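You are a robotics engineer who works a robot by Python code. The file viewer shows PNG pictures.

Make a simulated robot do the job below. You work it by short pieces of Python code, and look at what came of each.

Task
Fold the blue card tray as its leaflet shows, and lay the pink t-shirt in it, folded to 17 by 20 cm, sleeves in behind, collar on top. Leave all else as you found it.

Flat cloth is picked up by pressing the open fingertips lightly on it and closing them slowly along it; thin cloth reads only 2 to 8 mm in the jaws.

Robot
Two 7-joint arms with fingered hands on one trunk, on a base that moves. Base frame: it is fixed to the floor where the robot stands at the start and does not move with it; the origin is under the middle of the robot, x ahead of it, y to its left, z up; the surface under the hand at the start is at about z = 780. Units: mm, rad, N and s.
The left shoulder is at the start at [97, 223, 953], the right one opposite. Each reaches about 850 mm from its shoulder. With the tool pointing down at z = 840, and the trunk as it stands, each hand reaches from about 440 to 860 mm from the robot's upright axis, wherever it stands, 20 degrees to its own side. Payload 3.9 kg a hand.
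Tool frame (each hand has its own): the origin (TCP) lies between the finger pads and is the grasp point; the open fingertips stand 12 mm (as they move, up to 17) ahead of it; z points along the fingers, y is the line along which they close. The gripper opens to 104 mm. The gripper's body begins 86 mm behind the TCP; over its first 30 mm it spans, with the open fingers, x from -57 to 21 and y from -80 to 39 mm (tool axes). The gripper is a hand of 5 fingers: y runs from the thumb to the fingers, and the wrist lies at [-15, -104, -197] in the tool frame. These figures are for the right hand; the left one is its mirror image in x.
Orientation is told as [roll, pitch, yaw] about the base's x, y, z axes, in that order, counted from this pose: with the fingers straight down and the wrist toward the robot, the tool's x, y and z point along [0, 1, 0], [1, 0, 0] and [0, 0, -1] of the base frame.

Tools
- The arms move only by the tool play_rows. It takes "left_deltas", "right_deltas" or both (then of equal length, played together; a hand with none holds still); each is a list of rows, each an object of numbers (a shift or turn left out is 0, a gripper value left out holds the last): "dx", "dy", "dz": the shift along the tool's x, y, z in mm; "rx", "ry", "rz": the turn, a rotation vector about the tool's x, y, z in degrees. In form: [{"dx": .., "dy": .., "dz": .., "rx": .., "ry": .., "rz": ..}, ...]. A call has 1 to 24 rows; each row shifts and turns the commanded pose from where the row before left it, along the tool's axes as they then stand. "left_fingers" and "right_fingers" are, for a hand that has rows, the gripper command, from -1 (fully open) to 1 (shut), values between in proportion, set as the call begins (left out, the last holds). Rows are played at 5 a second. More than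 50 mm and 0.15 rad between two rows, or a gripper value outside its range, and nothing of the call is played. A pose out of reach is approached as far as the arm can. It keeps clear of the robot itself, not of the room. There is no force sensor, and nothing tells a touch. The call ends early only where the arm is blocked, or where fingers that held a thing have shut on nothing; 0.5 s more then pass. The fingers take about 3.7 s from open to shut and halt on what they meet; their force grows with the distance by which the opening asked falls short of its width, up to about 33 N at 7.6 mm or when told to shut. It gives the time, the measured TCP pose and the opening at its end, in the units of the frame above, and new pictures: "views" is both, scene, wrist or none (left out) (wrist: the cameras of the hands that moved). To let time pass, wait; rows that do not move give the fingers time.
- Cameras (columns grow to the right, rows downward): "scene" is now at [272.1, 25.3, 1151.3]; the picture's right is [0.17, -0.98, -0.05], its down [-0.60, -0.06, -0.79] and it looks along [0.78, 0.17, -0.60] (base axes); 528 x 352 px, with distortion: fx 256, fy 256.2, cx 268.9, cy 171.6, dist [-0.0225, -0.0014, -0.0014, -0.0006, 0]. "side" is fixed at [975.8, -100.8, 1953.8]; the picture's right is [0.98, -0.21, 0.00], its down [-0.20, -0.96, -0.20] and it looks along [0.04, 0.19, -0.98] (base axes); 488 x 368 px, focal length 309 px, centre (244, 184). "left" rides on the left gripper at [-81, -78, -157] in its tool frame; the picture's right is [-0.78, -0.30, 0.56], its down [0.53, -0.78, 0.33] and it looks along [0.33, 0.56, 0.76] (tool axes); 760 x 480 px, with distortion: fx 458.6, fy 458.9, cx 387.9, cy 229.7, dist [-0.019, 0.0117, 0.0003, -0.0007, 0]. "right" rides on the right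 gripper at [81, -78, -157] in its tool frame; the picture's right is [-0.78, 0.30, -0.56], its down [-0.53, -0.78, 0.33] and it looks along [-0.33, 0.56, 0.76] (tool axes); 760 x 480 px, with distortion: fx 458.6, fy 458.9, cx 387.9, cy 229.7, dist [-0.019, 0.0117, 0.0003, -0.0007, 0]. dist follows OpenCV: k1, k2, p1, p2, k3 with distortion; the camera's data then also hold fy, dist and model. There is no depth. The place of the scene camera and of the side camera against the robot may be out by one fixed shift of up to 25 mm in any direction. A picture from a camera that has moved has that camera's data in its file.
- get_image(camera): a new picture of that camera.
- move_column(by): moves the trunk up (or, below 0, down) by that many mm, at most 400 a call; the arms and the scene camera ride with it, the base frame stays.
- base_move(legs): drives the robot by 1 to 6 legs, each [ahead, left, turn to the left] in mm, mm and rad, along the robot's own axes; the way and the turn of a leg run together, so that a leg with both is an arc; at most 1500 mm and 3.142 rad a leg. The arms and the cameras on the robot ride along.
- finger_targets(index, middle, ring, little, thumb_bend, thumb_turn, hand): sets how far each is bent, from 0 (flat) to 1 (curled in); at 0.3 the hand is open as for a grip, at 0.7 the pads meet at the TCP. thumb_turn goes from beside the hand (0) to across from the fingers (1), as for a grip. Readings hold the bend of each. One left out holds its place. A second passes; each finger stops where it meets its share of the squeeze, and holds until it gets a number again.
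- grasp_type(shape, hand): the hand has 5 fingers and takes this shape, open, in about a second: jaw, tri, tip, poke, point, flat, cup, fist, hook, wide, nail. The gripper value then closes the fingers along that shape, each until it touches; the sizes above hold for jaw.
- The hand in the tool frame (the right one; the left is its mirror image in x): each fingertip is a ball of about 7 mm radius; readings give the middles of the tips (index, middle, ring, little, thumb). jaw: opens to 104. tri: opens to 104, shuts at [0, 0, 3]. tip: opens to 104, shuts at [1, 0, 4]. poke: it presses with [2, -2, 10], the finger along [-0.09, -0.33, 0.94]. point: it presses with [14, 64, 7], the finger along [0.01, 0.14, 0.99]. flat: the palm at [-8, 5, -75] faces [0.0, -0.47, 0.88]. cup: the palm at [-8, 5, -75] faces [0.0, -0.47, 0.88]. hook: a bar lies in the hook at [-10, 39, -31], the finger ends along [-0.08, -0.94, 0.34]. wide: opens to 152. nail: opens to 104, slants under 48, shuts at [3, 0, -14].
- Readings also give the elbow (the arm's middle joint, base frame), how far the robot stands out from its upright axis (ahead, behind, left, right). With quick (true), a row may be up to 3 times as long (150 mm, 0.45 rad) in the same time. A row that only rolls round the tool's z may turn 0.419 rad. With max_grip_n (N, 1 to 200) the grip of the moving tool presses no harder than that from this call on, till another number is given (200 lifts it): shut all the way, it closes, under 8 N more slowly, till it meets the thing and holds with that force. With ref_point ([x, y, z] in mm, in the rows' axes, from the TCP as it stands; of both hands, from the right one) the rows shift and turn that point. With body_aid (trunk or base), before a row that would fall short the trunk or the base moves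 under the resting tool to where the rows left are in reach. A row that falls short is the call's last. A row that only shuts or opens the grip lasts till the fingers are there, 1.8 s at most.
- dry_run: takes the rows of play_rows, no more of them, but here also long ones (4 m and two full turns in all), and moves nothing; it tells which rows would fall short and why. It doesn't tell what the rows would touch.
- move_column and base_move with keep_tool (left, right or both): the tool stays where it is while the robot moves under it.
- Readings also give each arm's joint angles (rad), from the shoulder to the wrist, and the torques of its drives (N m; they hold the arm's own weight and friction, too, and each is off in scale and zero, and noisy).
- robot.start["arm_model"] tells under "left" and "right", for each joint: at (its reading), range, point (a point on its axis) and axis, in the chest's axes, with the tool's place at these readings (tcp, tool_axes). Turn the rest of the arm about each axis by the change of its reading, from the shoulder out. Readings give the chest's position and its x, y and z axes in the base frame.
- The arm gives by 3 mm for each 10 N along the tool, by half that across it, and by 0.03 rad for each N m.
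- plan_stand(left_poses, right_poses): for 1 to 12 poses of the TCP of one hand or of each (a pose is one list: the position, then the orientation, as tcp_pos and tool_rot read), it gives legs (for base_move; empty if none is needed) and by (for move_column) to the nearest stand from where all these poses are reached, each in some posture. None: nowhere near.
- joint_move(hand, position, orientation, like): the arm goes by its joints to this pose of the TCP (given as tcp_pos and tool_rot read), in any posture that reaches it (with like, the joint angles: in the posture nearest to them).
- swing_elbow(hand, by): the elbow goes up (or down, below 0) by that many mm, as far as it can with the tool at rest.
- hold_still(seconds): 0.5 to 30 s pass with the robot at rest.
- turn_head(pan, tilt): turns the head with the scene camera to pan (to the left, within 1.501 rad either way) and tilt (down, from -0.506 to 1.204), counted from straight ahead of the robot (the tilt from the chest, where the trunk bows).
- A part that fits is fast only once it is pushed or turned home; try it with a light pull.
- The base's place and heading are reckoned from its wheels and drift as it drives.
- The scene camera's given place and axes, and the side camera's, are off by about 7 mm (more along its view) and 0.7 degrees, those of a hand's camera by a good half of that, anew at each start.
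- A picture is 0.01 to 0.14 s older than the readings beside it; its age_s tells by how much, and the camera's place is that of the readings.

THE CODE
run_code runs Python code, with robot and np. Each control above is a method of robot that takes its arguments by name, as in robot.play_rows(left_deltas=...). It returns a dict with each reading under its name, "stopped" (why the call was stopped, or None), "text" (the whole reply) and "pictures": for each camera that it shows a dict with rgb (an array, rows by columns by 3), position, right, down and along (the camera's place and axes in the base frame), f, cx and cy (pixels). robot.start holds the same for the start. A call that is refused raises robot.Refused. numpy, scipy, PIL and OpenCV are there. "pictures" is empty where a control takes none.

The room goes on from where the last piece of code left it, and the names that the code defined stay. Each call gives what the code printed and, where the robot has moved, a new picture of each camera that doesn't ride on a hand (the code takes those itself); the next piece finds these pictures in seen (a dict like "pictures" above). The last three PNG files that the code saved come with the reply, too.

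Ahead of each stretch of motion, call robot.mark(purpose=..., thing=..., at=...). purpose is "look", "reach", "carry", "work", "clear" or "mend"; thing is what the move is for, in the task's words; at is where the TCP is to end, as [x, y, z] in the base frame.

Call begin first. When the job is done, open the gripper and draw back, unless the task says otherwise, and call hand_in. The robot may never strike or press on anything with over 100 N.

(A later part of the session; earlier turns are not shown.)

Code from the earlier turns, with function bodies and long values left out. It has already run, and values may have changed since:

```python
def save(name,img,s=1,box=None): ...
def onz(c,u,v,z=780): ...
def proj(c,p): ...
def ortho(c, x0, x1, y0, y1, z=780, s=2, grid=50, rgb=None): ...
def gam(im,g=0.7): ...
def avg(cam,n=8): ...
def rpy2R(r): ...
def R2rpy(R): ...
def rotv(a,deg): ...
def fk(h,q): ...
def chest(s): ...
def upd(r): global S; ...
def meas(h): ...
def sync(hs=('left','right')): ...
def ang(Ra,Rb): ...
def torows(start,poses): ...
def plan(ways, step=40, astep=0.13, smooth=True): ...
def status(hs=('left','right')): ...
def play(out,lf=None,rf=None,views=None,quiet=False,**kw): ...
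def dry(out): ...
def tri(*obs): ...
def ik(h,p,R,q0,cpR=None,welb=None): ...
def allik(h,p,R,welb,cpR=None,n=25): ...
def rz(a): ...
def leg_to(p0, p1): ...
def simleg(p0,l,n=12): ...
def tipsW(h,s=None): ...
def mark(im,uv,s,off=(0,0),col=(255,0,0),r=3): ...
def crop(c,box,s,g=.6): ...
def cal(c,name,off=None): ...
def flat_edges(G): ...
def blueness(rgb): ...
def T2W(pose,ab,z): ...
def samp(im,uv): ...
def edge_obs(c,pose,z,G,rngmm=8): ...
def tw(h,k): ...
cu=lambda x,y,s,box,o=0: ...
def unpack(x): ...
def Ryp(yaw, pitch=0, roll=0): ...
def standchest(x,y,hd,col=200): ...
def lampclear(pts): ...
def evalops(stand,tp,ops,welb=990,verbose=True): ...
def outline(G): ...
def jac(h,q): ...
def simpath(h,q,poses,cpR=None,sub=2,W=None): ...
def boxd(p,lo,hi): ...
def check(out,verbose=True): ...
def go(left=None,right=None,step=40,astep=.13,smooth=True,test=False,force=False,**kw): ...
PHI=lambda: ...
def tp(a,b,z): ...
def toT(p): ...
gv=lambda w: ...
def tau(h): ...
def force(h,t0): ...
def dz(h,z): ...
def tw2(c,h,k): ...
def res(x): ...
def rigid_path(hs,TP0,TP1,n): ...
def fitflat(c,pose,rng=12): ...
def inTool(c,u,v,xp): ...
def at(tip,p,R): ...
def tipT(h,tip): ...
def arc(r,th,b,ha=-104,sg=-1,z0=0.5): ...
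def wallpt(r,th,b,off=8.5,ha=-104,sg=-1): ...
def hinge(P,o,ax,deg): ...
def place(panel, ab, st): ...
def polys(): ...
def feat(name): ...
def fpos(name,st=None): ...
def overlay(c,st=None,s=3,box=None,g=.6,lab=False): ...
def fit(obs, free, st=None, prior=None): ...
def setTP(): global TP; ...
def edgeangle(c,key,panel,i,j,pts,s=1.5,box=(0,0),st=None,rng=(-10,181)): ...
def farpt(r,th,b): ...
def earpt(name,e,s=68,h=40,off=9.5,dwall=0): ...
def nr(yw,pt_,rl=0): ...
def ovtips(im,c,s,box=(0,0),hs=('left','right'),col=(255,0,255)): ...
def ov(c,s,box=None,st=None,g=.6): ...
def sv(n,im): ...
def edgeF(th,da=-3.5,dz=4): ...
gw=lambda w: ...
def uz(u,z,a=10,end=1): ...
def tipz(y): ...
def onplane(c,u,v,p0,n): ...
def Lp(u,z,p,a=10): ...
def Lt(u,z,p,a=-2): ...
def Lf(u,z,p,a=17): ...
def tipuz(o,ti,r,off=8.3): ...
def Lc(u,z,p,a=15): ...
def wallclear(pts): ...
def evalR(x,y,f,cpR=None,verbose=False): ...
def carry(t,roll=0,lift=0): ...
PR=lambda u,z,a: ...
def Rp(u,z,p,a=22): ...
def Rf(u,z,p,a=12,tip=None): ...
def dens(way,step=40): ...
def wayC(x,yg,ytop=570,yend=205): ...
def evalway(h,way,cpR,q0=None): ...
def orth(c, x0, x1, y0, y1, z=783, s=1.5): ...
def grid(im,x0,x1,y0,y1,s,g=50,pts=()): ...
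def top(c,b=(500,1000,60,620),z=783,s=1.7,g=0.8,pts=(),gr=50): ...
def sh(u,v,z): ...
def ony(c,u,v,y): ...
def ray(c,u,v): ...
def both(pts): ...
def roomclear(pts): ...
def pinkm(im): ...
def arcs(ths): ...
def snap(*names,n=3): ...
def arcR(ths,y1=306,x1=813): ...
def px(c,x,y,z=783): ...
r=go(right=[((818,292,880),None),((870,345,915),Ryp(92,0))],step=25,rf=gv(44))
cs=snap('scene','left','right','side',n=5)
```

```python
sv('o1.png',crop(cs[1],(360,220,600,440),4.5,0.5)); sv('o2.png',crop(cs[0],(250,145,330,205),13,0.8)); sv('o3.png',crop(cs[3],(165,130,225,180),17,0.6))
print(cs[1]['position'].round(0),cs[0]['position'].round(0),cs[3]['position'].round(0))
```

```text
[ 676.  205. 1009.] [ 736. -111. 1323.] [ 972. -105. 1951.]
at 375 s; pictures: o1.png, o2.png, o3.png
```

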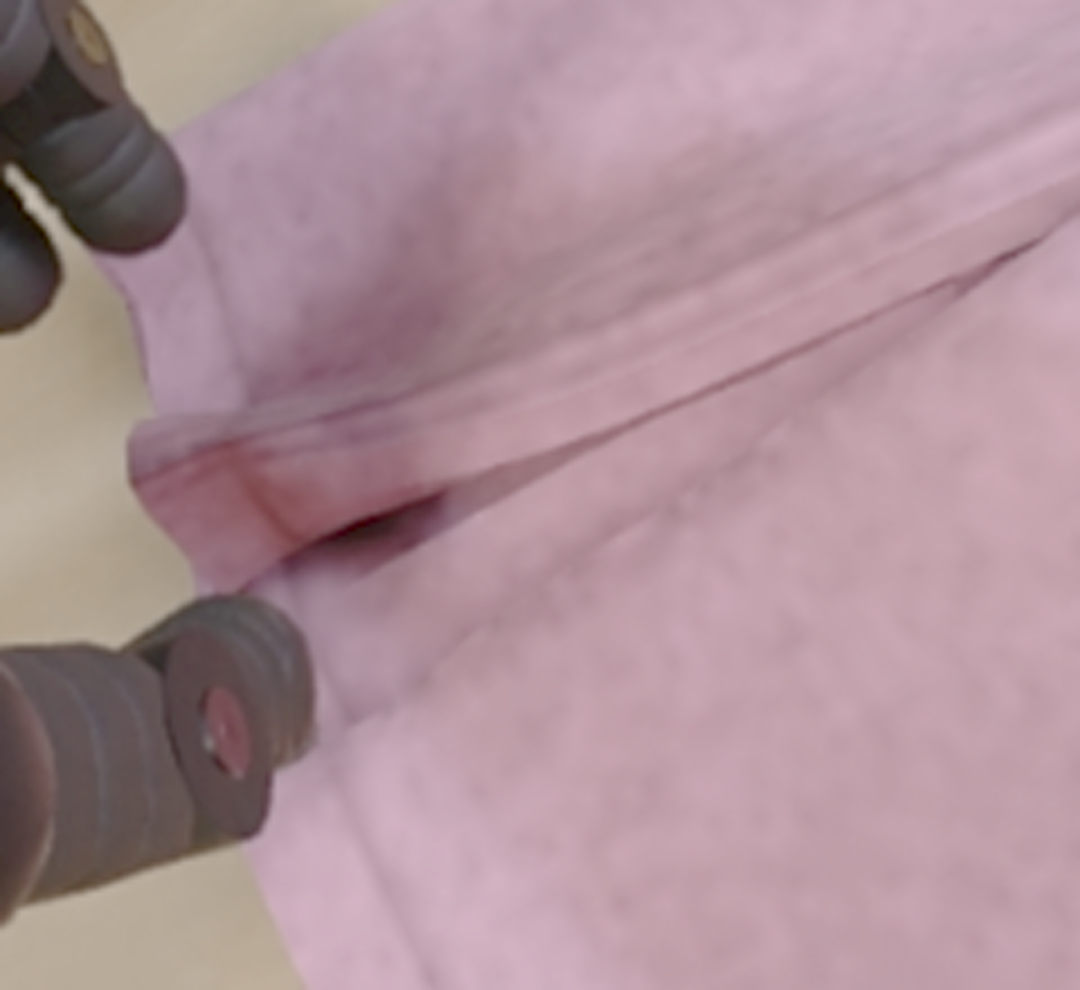

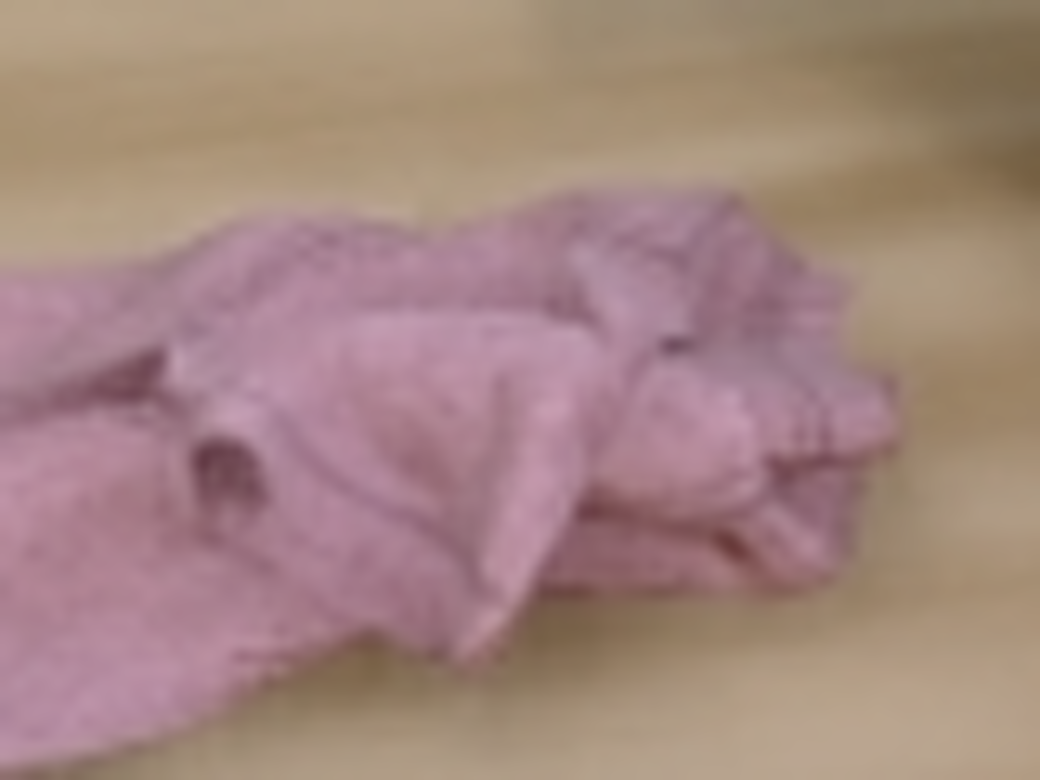

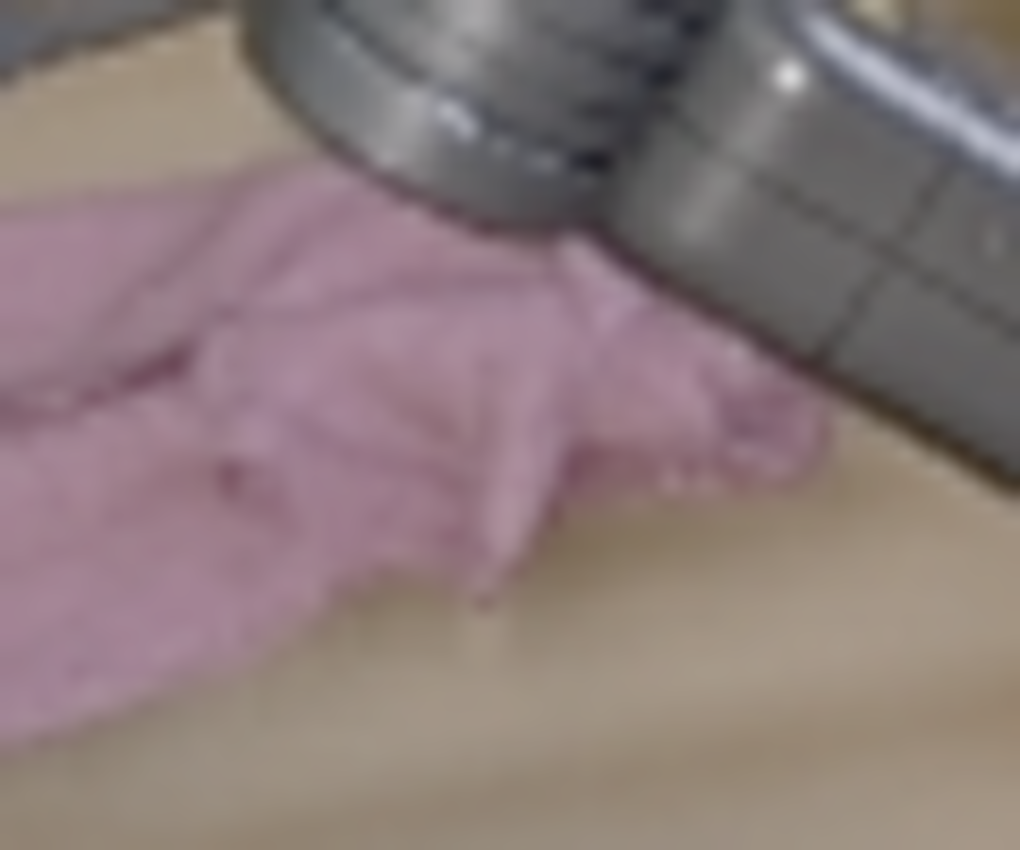

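```python
cside=dict(cs[3]); 
# side-camera offset from the near hem corner (lies on the desk)
a=onz(cs[0],150+140/5.5-0.4,120+552/5.5-0.4,786); print('hem corner scene',a)
sv('o1.png',np.hstack([top(cs[0],(520,640,190,370),z=786,s=4,gr=20),top(cs[3],(520,640,190,370),z=786,s=4,gr=20),top(cs[1],(520,640,190,370),z=786,s=4,gr=20)]))
for nm,(u,v),(u2,v2) in [('tip',(462,660),(485,595)),('roll mid',(520,520),(522,450)),('roll end',(570,360),(545,300)),('armpit',(165,360),(195,360)),('shoulder bit',(580,250),(570,240))]:
    print(nm,tri((cs[0],250+u/13-.5,145+v/13-.5),(cs[3],165+u2/17-.5,130+v2/17-.5)))
print('armpit R',tri((cs[0],250+165/13-.5,145+360/13-.5),(cs[3],165+195/17-.5,130+360/17-.5),(cs[2],60+45/2.2,130+475/2.2)))
```

```text
hem corner scene [564.4 200.8 786. ]
tip (array([831.3, 236.2, 783.2]), array([0.3, 0.3]))
roll mid (array([847. , 266.4, 786.7]), array([1.9, 1.9]))
roll end (array([860.7, 295. , 801. ]), array([3.2, 3.2]))
armpit (array([780.4, 294. , 813.6]), array([1., 1.]))
shoulder bit (array([866.9, 304.6, 819.1]), array([1.2, 1.2]))
armpit R (array([780.5, 294.5, 812.9]), array([1. , 1.1, 0.3]))
at 375 s; pictures: o1.png
```

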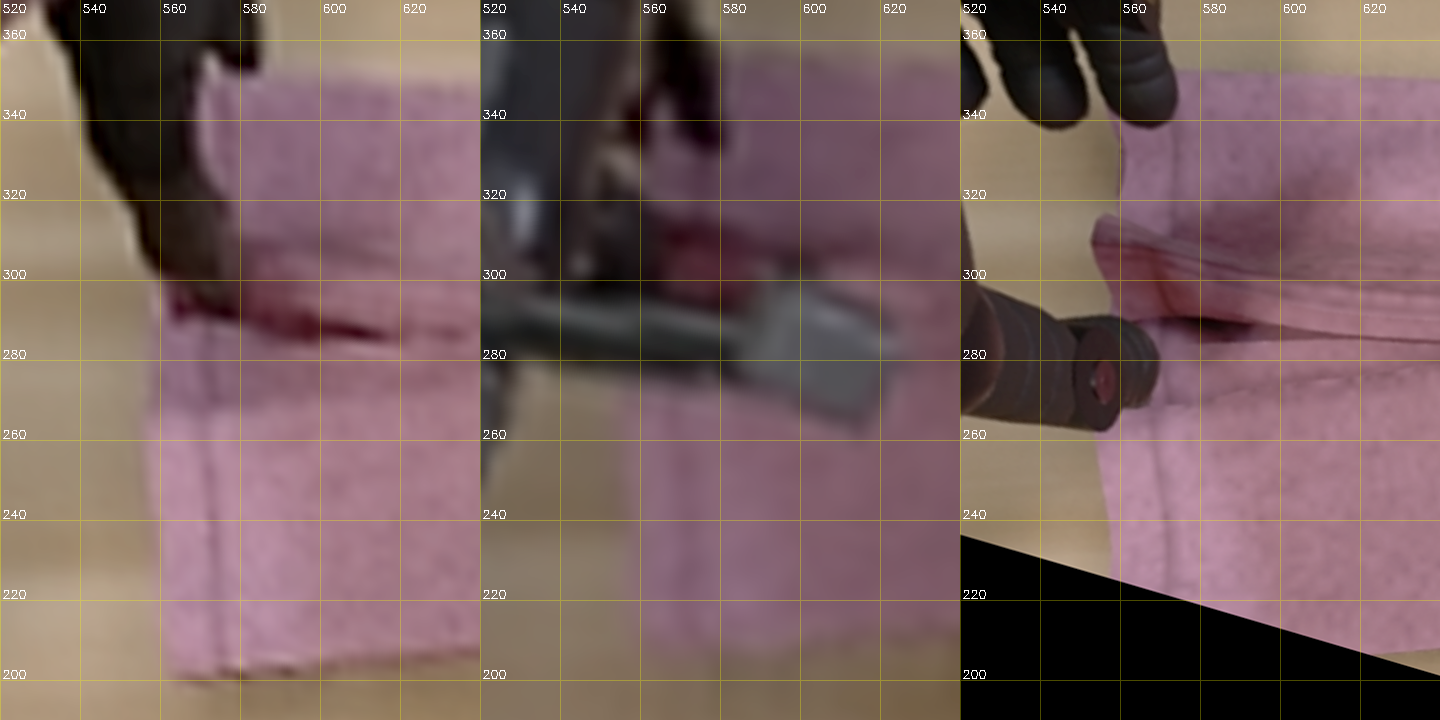

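```python
robot.mark(purpose='mend',thing='pink t-shirt, take the far hem corner and far sleeve to shake it out',at=[843,256,805])
Lw=[((586,296,835),Ryp(88,0)),((585,300,822),Ryp(86,0))]
Rw=[((848,270,872),Ryp(140,0)),((843,256,850),Ryp(158,0))]
r=go(left=Lw,right=Rw,step=25,lf=gv(32),rf=gv(36)); print(r['stopped'])
cs=snap('scene','left','right','side',n=4)
sv('o1.png',gam(cs[2]['rgb'],0.6)); sv('o2.png',gam(cs[1]['rgb'],0.6)); sv('o3.png',crop(cs[0],(250,145,330,205),13,0.8))
```

```text
check left 10 rows; least clearance desk 105 | limit j6 0.43 | err 0 | elbow z 929..931 end [360.  -9. 929.]
 check right 10 rows; least clearance tray 73 | limit j6 0.47 | err 0 | elbow z 979..984 end [1153.   20.  980.]
left tcp [585.4 299.8 823. ] rpy [ 0.  -0.2 86.1] err [ 0.4 -0.2  1. ] 0.2deg w 31.8 elbow [359.0, -9.0, 928.0] q [0.66, 0.53, -0.73, 1.87, 0.39, -1.44, 0.72]
right tcp [843.9 254.8 850.9] rpy [ -0.5   0.1 158. ] err [ 0.9 -1.2  0.9] 0.5deg w 35.0 elbow [1153.0, 17.0, 980.0] q [0.84, 0.67, -0.84, 1.8, 1.23, -1.23, -0.36]
None
at 377 s; pictures: scene, side, o1.png, o2.png, o3.png
```

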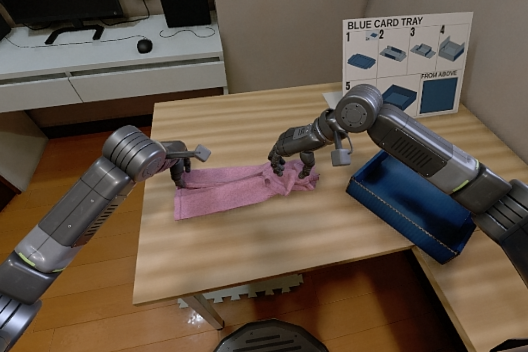

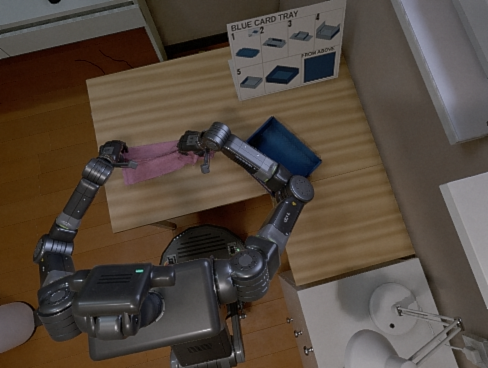

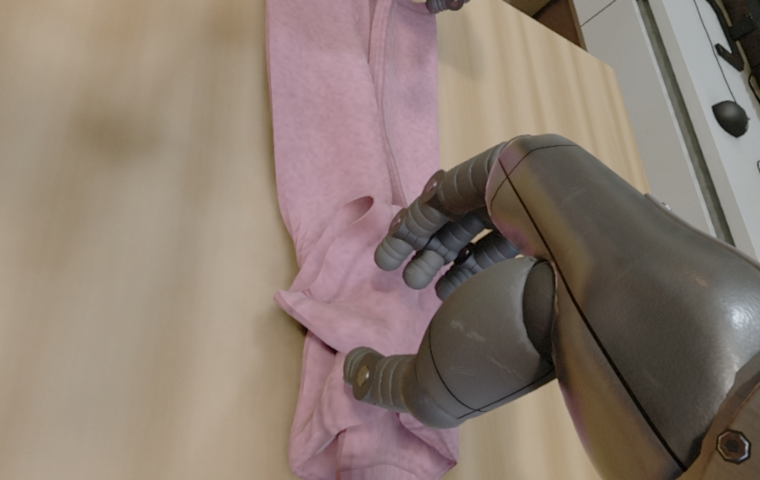

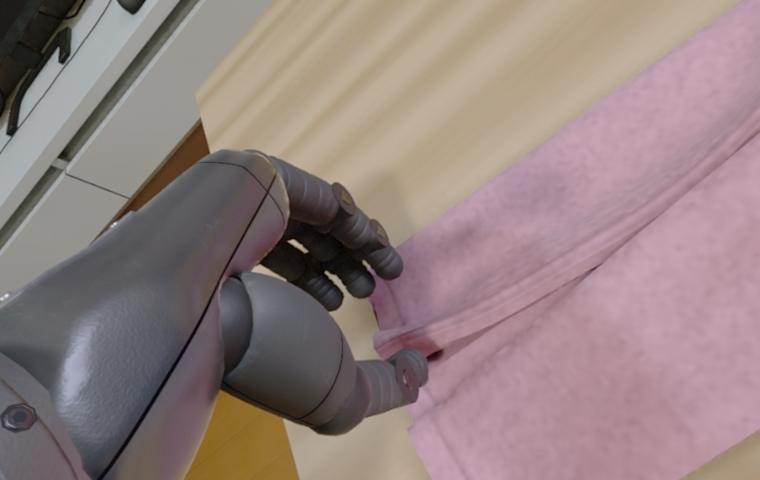

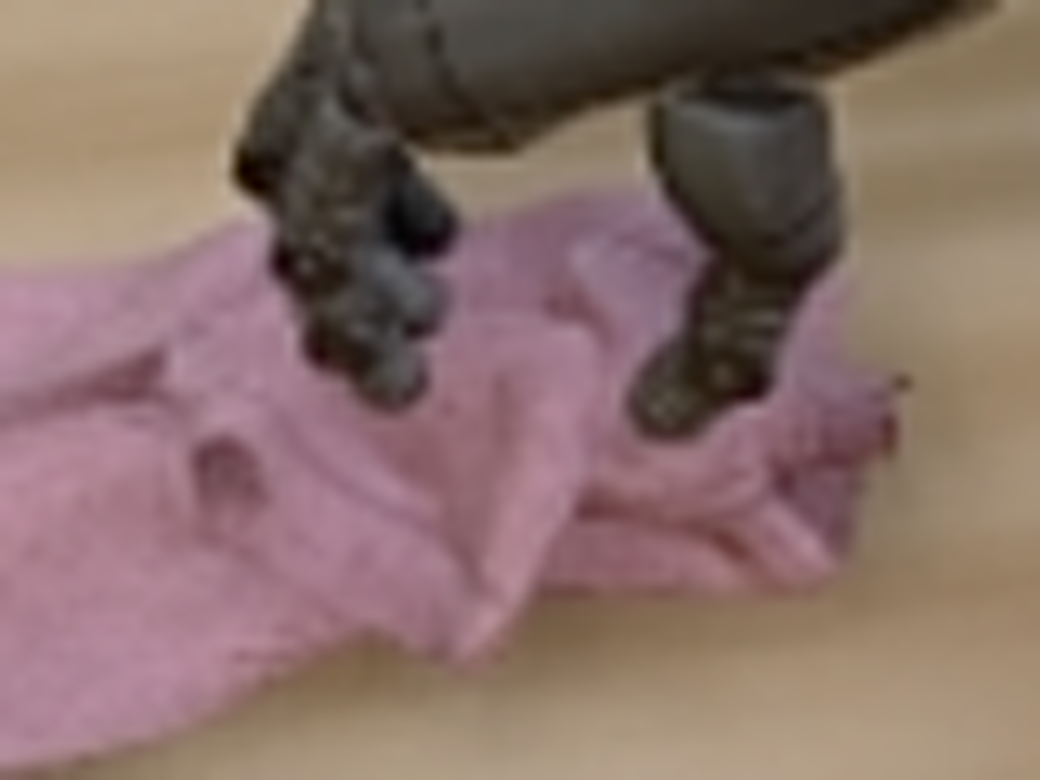

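```python
print('tip',tri((cs[2],276,296),(cs[0],250+460/13-.5,145+660/13-.5)))
print('cuff corner',tri((cs[2],370,198),(cs[0],250+215/13-.5,145+437/13-.5)))
print('near collar corner',tri((cs[2],292,470),(cs[0],250+820/13-.5,145+580/13-.5)))
sv('o1.png',top(cs[2],(770,910,200,330),z=810,s=7,gr=10,g=0.6,pts=tipsW('right'))); sv('o2.png',top(cs[0],(770,910,200,330),z=810,s=7,gr=10,g=0.7,pts=tipsW('right')))
sv('o3.png',top(cs[1],(540,640,250,350),z=800,s=7,gr=10,g=0.6,pts=tipsW('left')))
```

```text
tip (array([829.5, 229.1, 793.5]), array([0.3, 0.3]))
cuff corner (array([786. , 256.8, 835.9]), array([0.3, 0.3]))
near collar corner (array([909.4, 252.9, 770.6]), array([0.3, 0.3]))
at 377 s; pictures: o1.png, o2.png, o3.png
```

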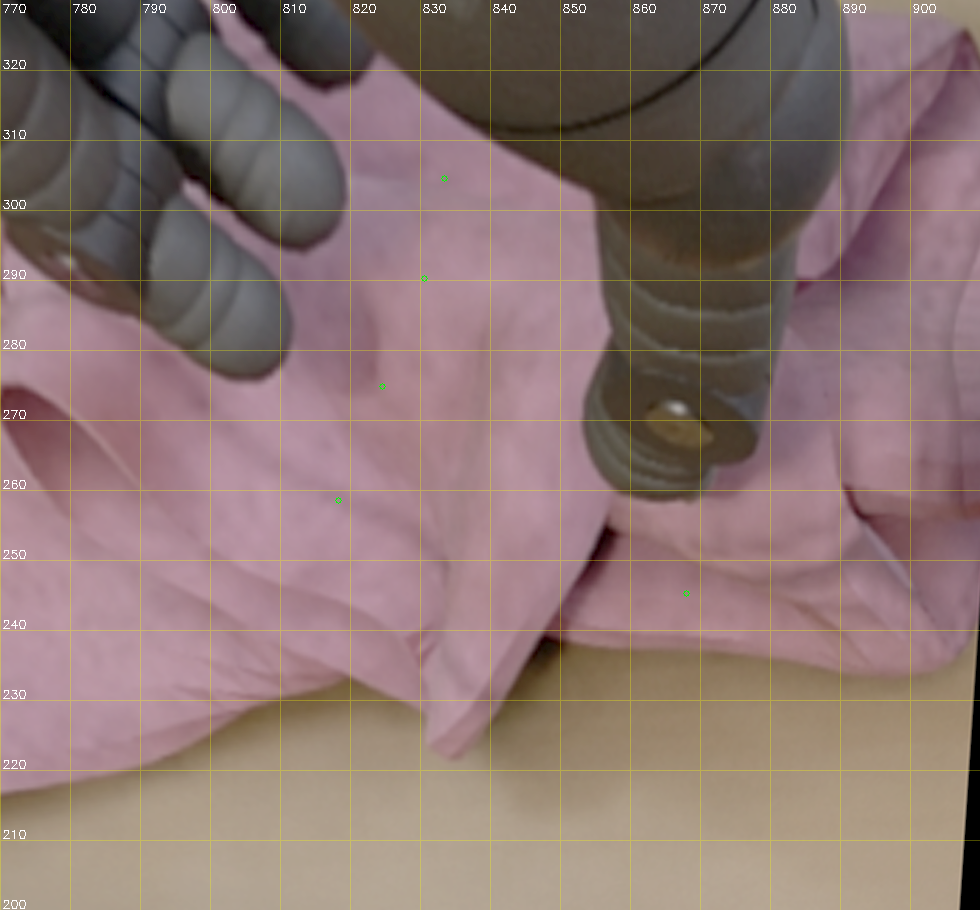

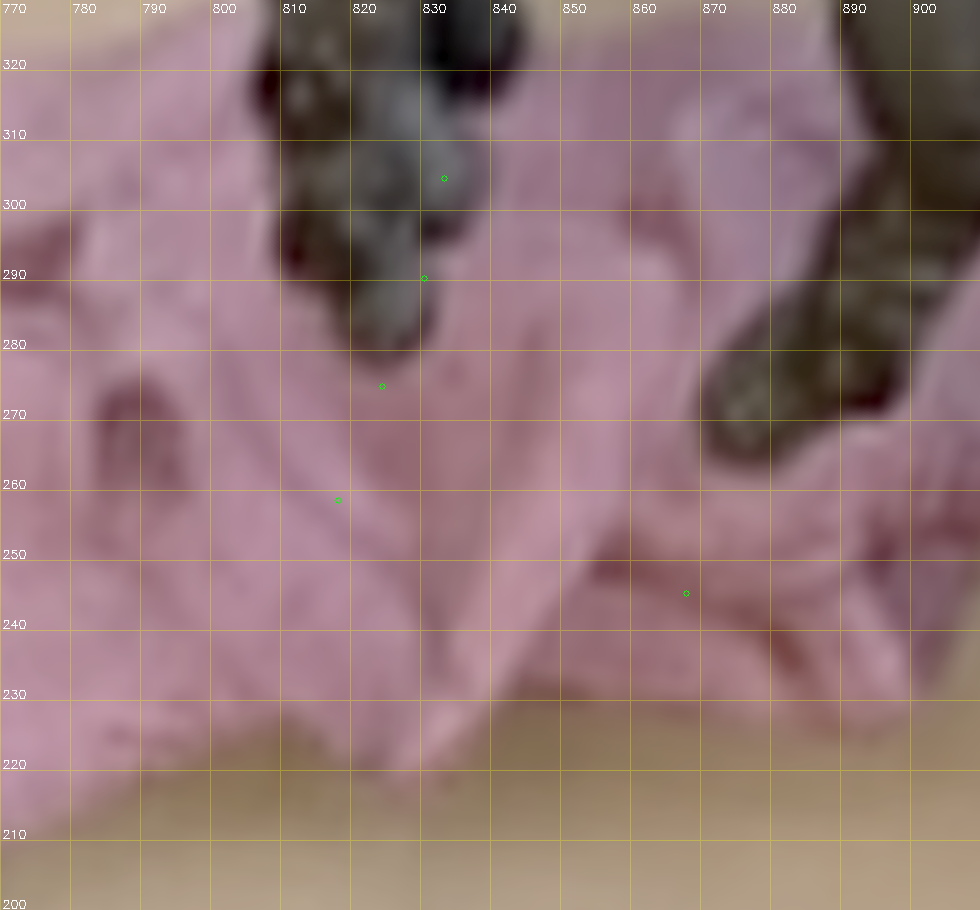

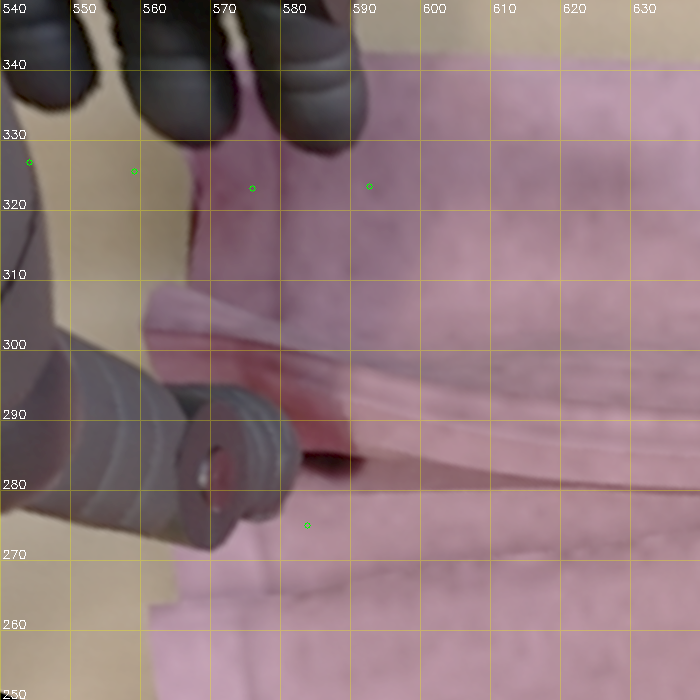

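```python
RS=Ryp(156,0)@rotv((0,1,0),-25)
print(RS.round(2))
Lw=[((583,299,808),Ryp(86,0)),((582,299,797.5),Ryp(86,0))]
Rw=[((840,236,822),RS),((839,239,803),RS)]
r=go(left=Lw,right=Rw,step=[12,7]); print(r['stopped'])
print(np.round(tipsW('right'),0))
c0=snap('left','right',n=2)
r=robot.play_rows(left_deltas=[{}],right_deltas=[{}],left_fingers=1,right_fingers=1); upd(r); print(r['stopped'],r['time_s'])
status()
cs=snap('scene','left','right','side',n=3)
sv('o1.png',np.vstack([np.hstack([crop(c[0],(290,210,510,440),2.4),crop(c[1],(270,210,490,440),2.4)]) for c in (c0,cs[1:3])]))
```

```text
[[-0.4 -0.9  0.2]
 [-0.8  0.4  0.4]
 [-0.4  0.  -0.9]]
 check left 7 rows; least clearance desk 94 | limit j6 0.59 | err 0 | elbow z 923..928 end [359. -19. 923.]
 check right 7 rows; least clearance tray 45 | limit j4 0.42 | err 0 | elbow z 946..973 end [1161.  -25.  946.]
left tcp [582.  298.8 798.2] rpy [ 0.  -0.2 86.2] err [ 0.  -0.2  0.7] 0.3deg w 31.8 elbow [358.0, -19.0, 921.0] q [0.62, 0.54, -0.74, 1.84, 0.36, -1.37, 0.72]
right tcp [840.3 238.  804.7] rpy [-25.3   0.1 155.8] err [ 1.3 -1.   1.7] 0.4deg w 35.0 elbow [1161.0, -28.0, 947.0] q [0.64, 0.71, -0.96, 2.07, 0.55, -1.07, -0.17]
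None
[[816. 245. 799.]
 [822. 259. 806.]
 [827. 271. 817.]
 [828. 280. 833.]
 [864. 229. 802.]]
None 381.5
left tcp [581.8 298.7 798.6] rpy [ 0.  -0.2 86.2] err [-0.2 -0.3  1.1] 0.3deg w 0.0 elbow [358.0, -19.0, 921.0] q [0.62, 0.54, -0.74, 1.84, 0.36, -1.37, 0.72]
right tcp [840.3 237.5 803.8] rpy [-25.3   0.1 155.8] err [ 1.3 -1.5  0.8] 0.4deg w 0.0 elbow [1161.0, -28.0, 947.0] q [0.64, 0.71, -0.96, 2.07, 0.55, -1.07, -0.17]
at 382 s; pictures: scene, side, o1.png
```

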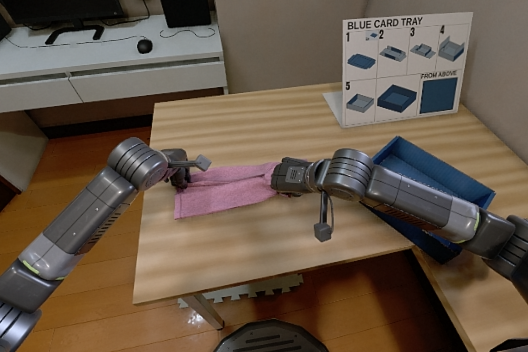

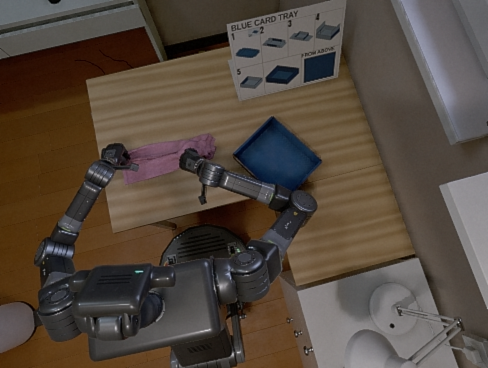

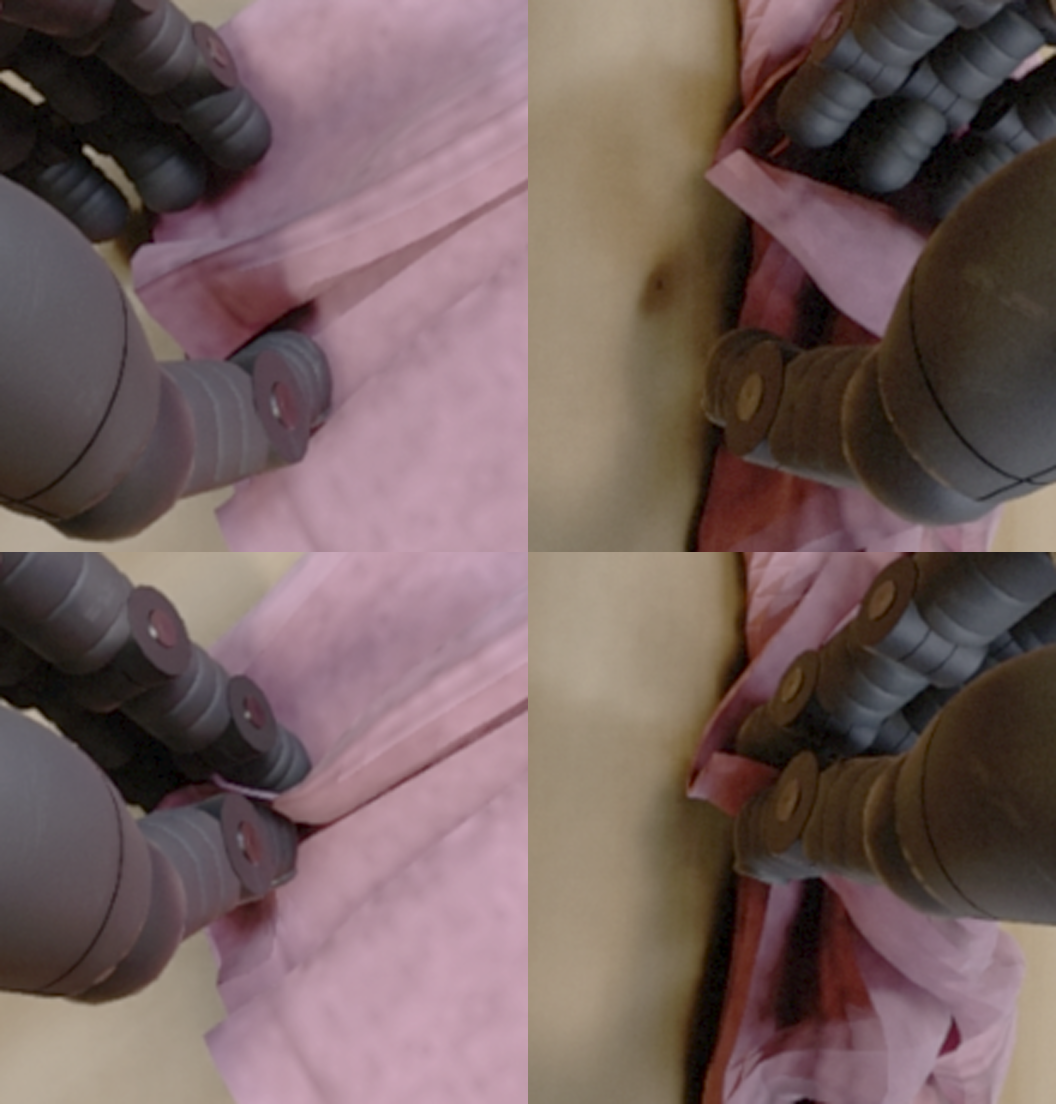

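```python
robot.mark(purpose='mend',thing='pink t-shirt, hang it out by one side',at=[845,560,1250])
Lw=[((581,302,815),Ryp(87,2)),((574,370,880),Ryp(90,10))]
Rw=[((840,250,845),Ryp(148,0)@rotv((0,1,0),-15)),((846,370,960),Ryp(100,10))]
r=go(left=Lw,right=Rw,step=[12,24]); print(r['stopped'])
cs=snap('scene','left','right','side',n=3)
sv('o1.png',np.hstack([gam(cs[1]['rgb'],0.7),gam(cs[2]['rgb'],0.7)])); sv('o3.png',crop(cs[0],(130,50,370,250),4,0.8))
```

```text
check left 11 rows; least clearance desk 94 | limit j6 0.62 | err 0 | elbow z 922..947 end [373.  20. 947.]
 check right 11 rows; least clearance tray 47 | limit j4 0.46 | err 0 | elbow z 947..975 end [1076.   67.  975.]
left tcp [574.4 369.2 881.7] rpy [ -0.1 -10.4  90.1] err [ 0.4 -0.8  1.7] 0.5deg w 0.0 elbow [370.0, 21.0, 947.0] q [0.78, 0.49, -0.7, 1.78, 0.3, -1.37, 0.73]
right tcp [846.1 368.9 962.1] rpy [ -0.7 -10.  100.2] err [ 0.1 -1.1  2.1] 0.7deg w 0.0 elbow [1078.0, 67.0, 978.0] q [0.95, 0.41, -0.69, 1.8, 0.45, -1.52, 0.59]
None
at 385 s; pictures: scene, side, o1.png, o3.png
```

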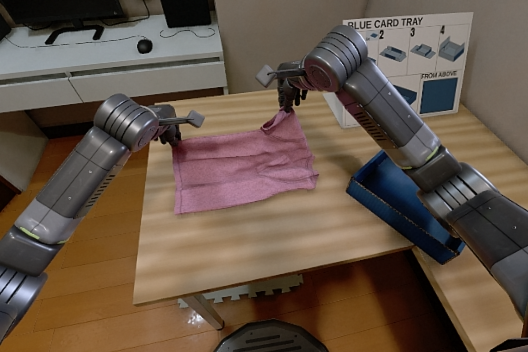

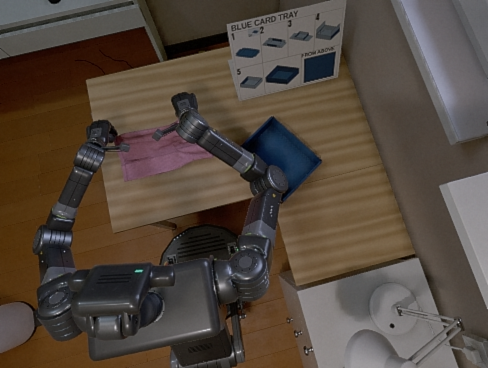

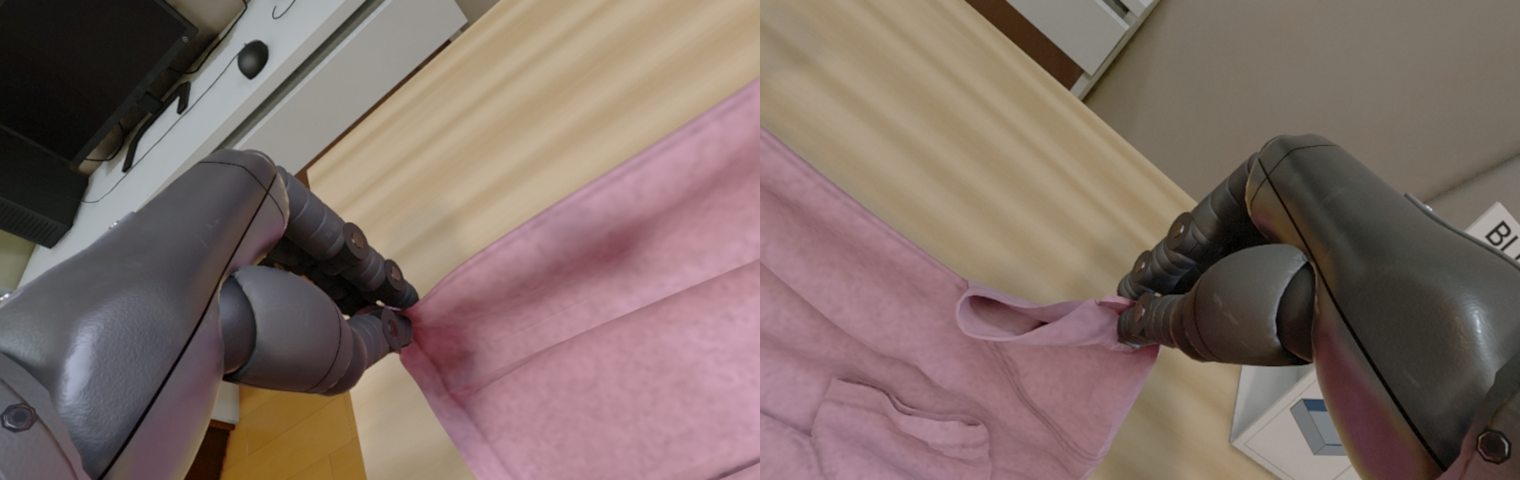

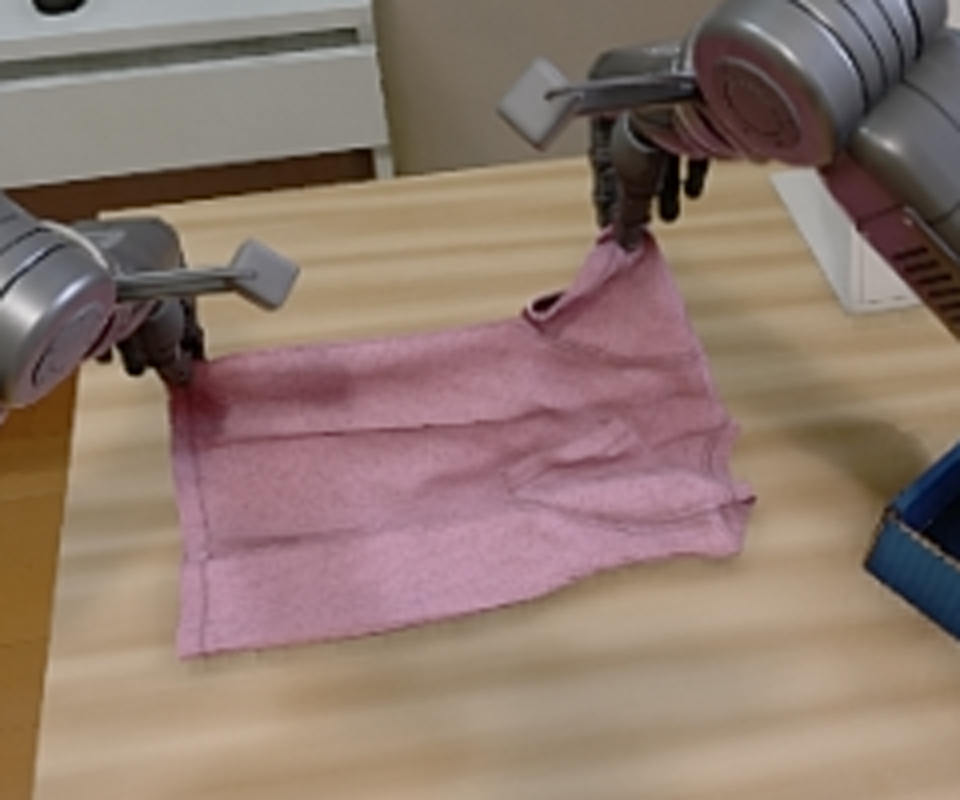

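```python
Lw=[((566,470,1060),Ryp(90,25)),((562,585,1182),Ryp(90,40))]
Rw=[((843,470,1144),Ryp(94,28)),((840,585,1268),Ryp(90,46))]
r=go(left=Lw,right=Rw,step=30,test=True)
if 'every row' in r['text']:
    r=go(left=Lw,right=Rw,step=30); print(r['stopped'])
    cs=snap('scene','left','right','side',n=2)
    sv('o1.png',np.hstack([gam(cs[1]['rgb'],0.7),gam(cs[2]['rgb'],0.7)])); sv('o2.png',crop(cs[3],(50,0,270,200),4,0.7)); sv('o3.png',crop(cs[0],(100,0,370,180),3.5,0.8))
```

```text
check left 13 rows; least clearance desk 133 | limit j6 0.62 | err 0 | elbow z 957..1115 end [ 451.  134. 1115.]
 check right 13 rows; least clearance tray 84 | limit j2 0.48 | err 0 | elbow z 988..1164 end [ 974.  146. 1164.]
dry: every row is in reach
left fingertips at the last pose, as now bent (base frame): [[569.0, 588.0, 1184.0], [551.0, 587.0, 1182.0], [534.0, 582.0, 1184.0], [519.0, 576.0, 1195.0], [561.0, 579.0, 1179.0]]
right fingertips at the last pose, as now bent (base frame): [[831.0, 589.0, 1272.0], [850.0, 589.0, 1270.0], [866.0, 582.0, 1270.0], [880.0, 574.0, 1281.0], [838.0, 580.0, 1262.0]]
 check left 13 rows; least clearance desk 133 | limit j6 0.62 | err 0 | elbow z 957..1115 end [ 451.  134. 1115.]
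 check right 13 rows; least clearance tray 84 | limit j2 0.48 | err 0 | elbow z 988..1164 end [ 974.  146. 1164.]
left tcp [ 561.8  582.3 1184.3] rpy [  0.1 -40.4  89.8] err [-0.2 -2.7  2.3] 0.4deg w 0.0 elbow [447.0, 133.0, 1110.0] q [1.42, 0.24, -0.62, 1.03, 0.26, -0.92, 0.47]
right tcp [ 837.4  582.3 1270.6] rpy [ -0.4 -46.4  90.2] err [-2.6 -2.7  2.6] 0.5deg w 0.0 elbow [975.0, 146.0, 1161.0] q [1.58, 0.08, -0.65, 0.92, 0.13, -0.93, 0.57]
None
at 390 s; pictures: scene, side, o1.png, o2.png, o3.png
```

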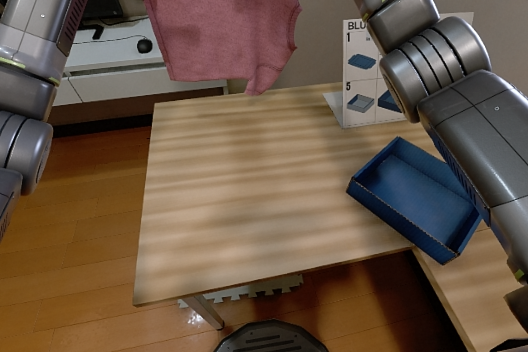

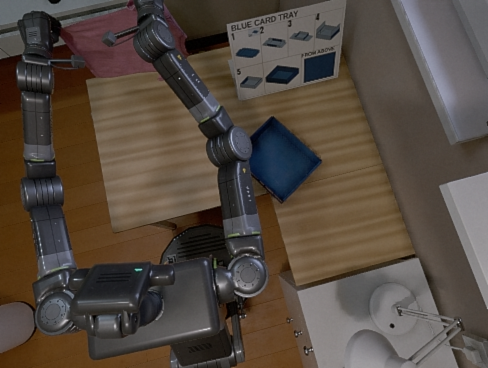

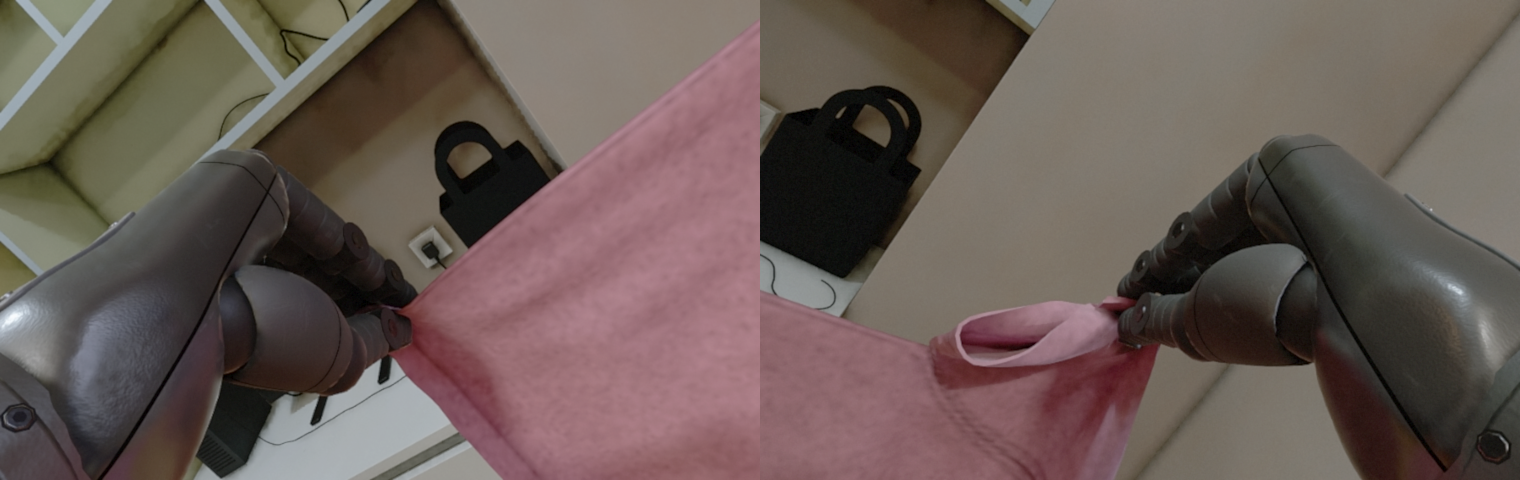

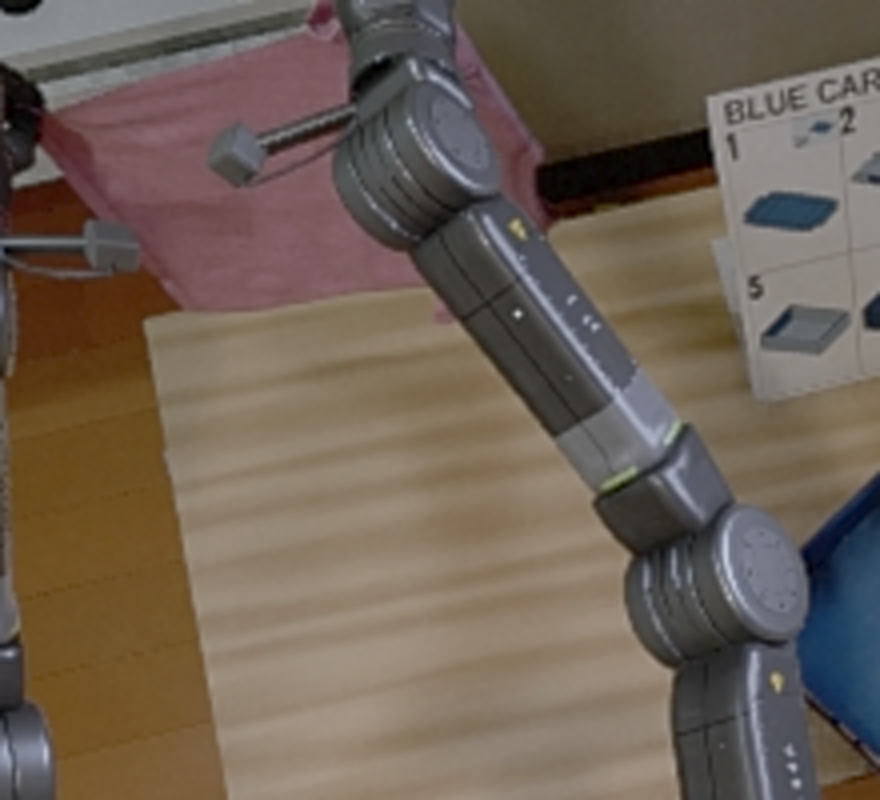

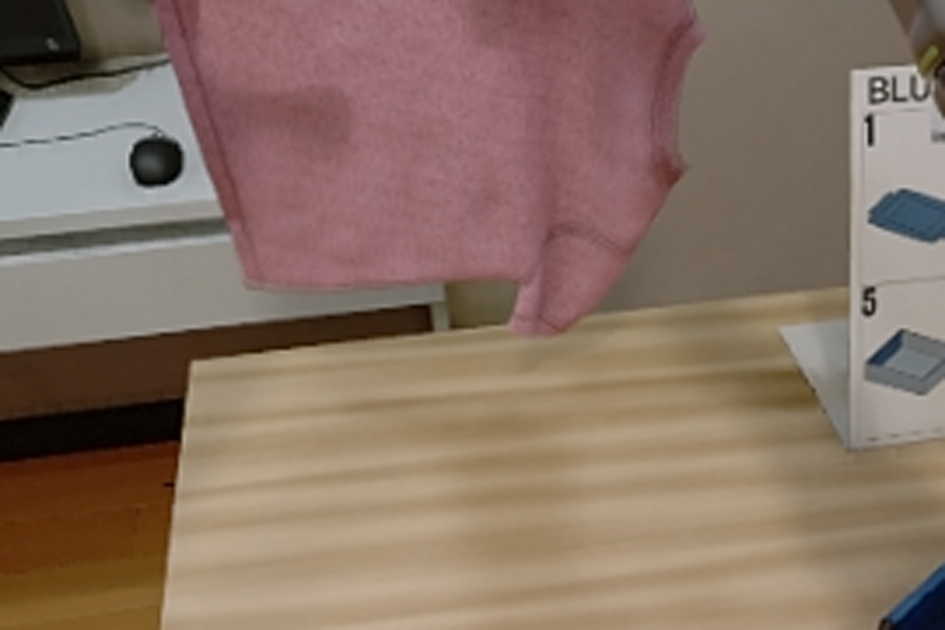

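```python
robot.mark(purpose='mend',thing='pink t-shirt, lay it out flat again, front up',at=[838,180,812])
Lw=[((562,608,1172),Ryp(90,42)),((562,540,1118),Ryp(90,38)),((562,360,948),Ryp(90,24))]
Rw=[((841,608,1258),Ryp(90,48)),((841,540,1204),Ryp(90,44)),((841,360,1034),Ryp(90,26))]
r=go(left=Lw+[((562,208,803),Ryp(90,14)),((562,205,801),Ryp(90,14))],right=Rw+[((841,208,889),Ryp(90,14)),((841,176,812),Ryp(90,10))],step=25,test=True)
if 'every row' in r['text']:
    r=go(left=Lw,right=Rw,step=[14,20,25]); print(r['stopped'])
    cs=snap('scene','left','right','side',n=2)
    sv('o1.png',np.hstack([gam(cs[1]['rgb'],0.7),gam(cs[2]['rgb'],0.7)])); sv('o2.png',crop(cs[3],(50,20,270,220),4,0.7)); sv('o3.png',crop(cs[0],(100,20,370,230),3.5,0.8))
```

```text
check left 29 rows; least clearance desk 98 | limit j4 0.26 | err 0 | elbow z 906..1120 end [ 313. -127.  906.]
 check right 29 rows; least clearance tray 21 | limit j4 0.17 | err 0 | elbow z 885..1170 end [1116.  -78.  885.]
dry: every row is in reach
left fingertips at the last pose, as now bent (base frame): [[569.0, 210.0, 798.0], [551.0, 208.0, 797.0], [534.0, 205.0, 801.0], [519.0, 204.0, 814.0], [561.0, 199.0, 798.0]]
right fingertips at the last pose, as now bent (base frame): [[836.0, 182.0, 808.0], [855.0, 180.0, 807.0], [871.0, 176.0, 811.0], [885.0, 175.0, 825.0], [843.0, 168.0, 806.0]]
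 check left 17 rows; least clearance desk 135 | limit j4 0.52 | err 0 | elbow z 944..1119 end [351.   2. 944.]
 check right 17 rows; least clearance tray 71 | limit j6 0.40 | err 0 | elbow z 973..1169 end [1064.   72.  973.]
left tcp [561.3 357.7 949. ] rpy [ -0.1 -24.5  90.1] err [-0.7 -2.3  1. ] 0.5deg w 0.0 elbow [347.0, 1.0, 945.0] q [0.72, 0.57, -0.64, 2.01, 0.17, -1.33, 0.78]
right tcp [ 840.8  357.8 1035. ] rpy [ -0.3 -26.6  90.2] err [-0.2 -2.2  1. ] 0.6deg w 0.0 elbow [1066.0, 70.0, 975.0] q [0.94, 0.37, -0.7, 2.01, 0.12, -1.61, 0.77]
None
at 396 s; pictures: scene, side, o1.png, o2.png, o3.png
```

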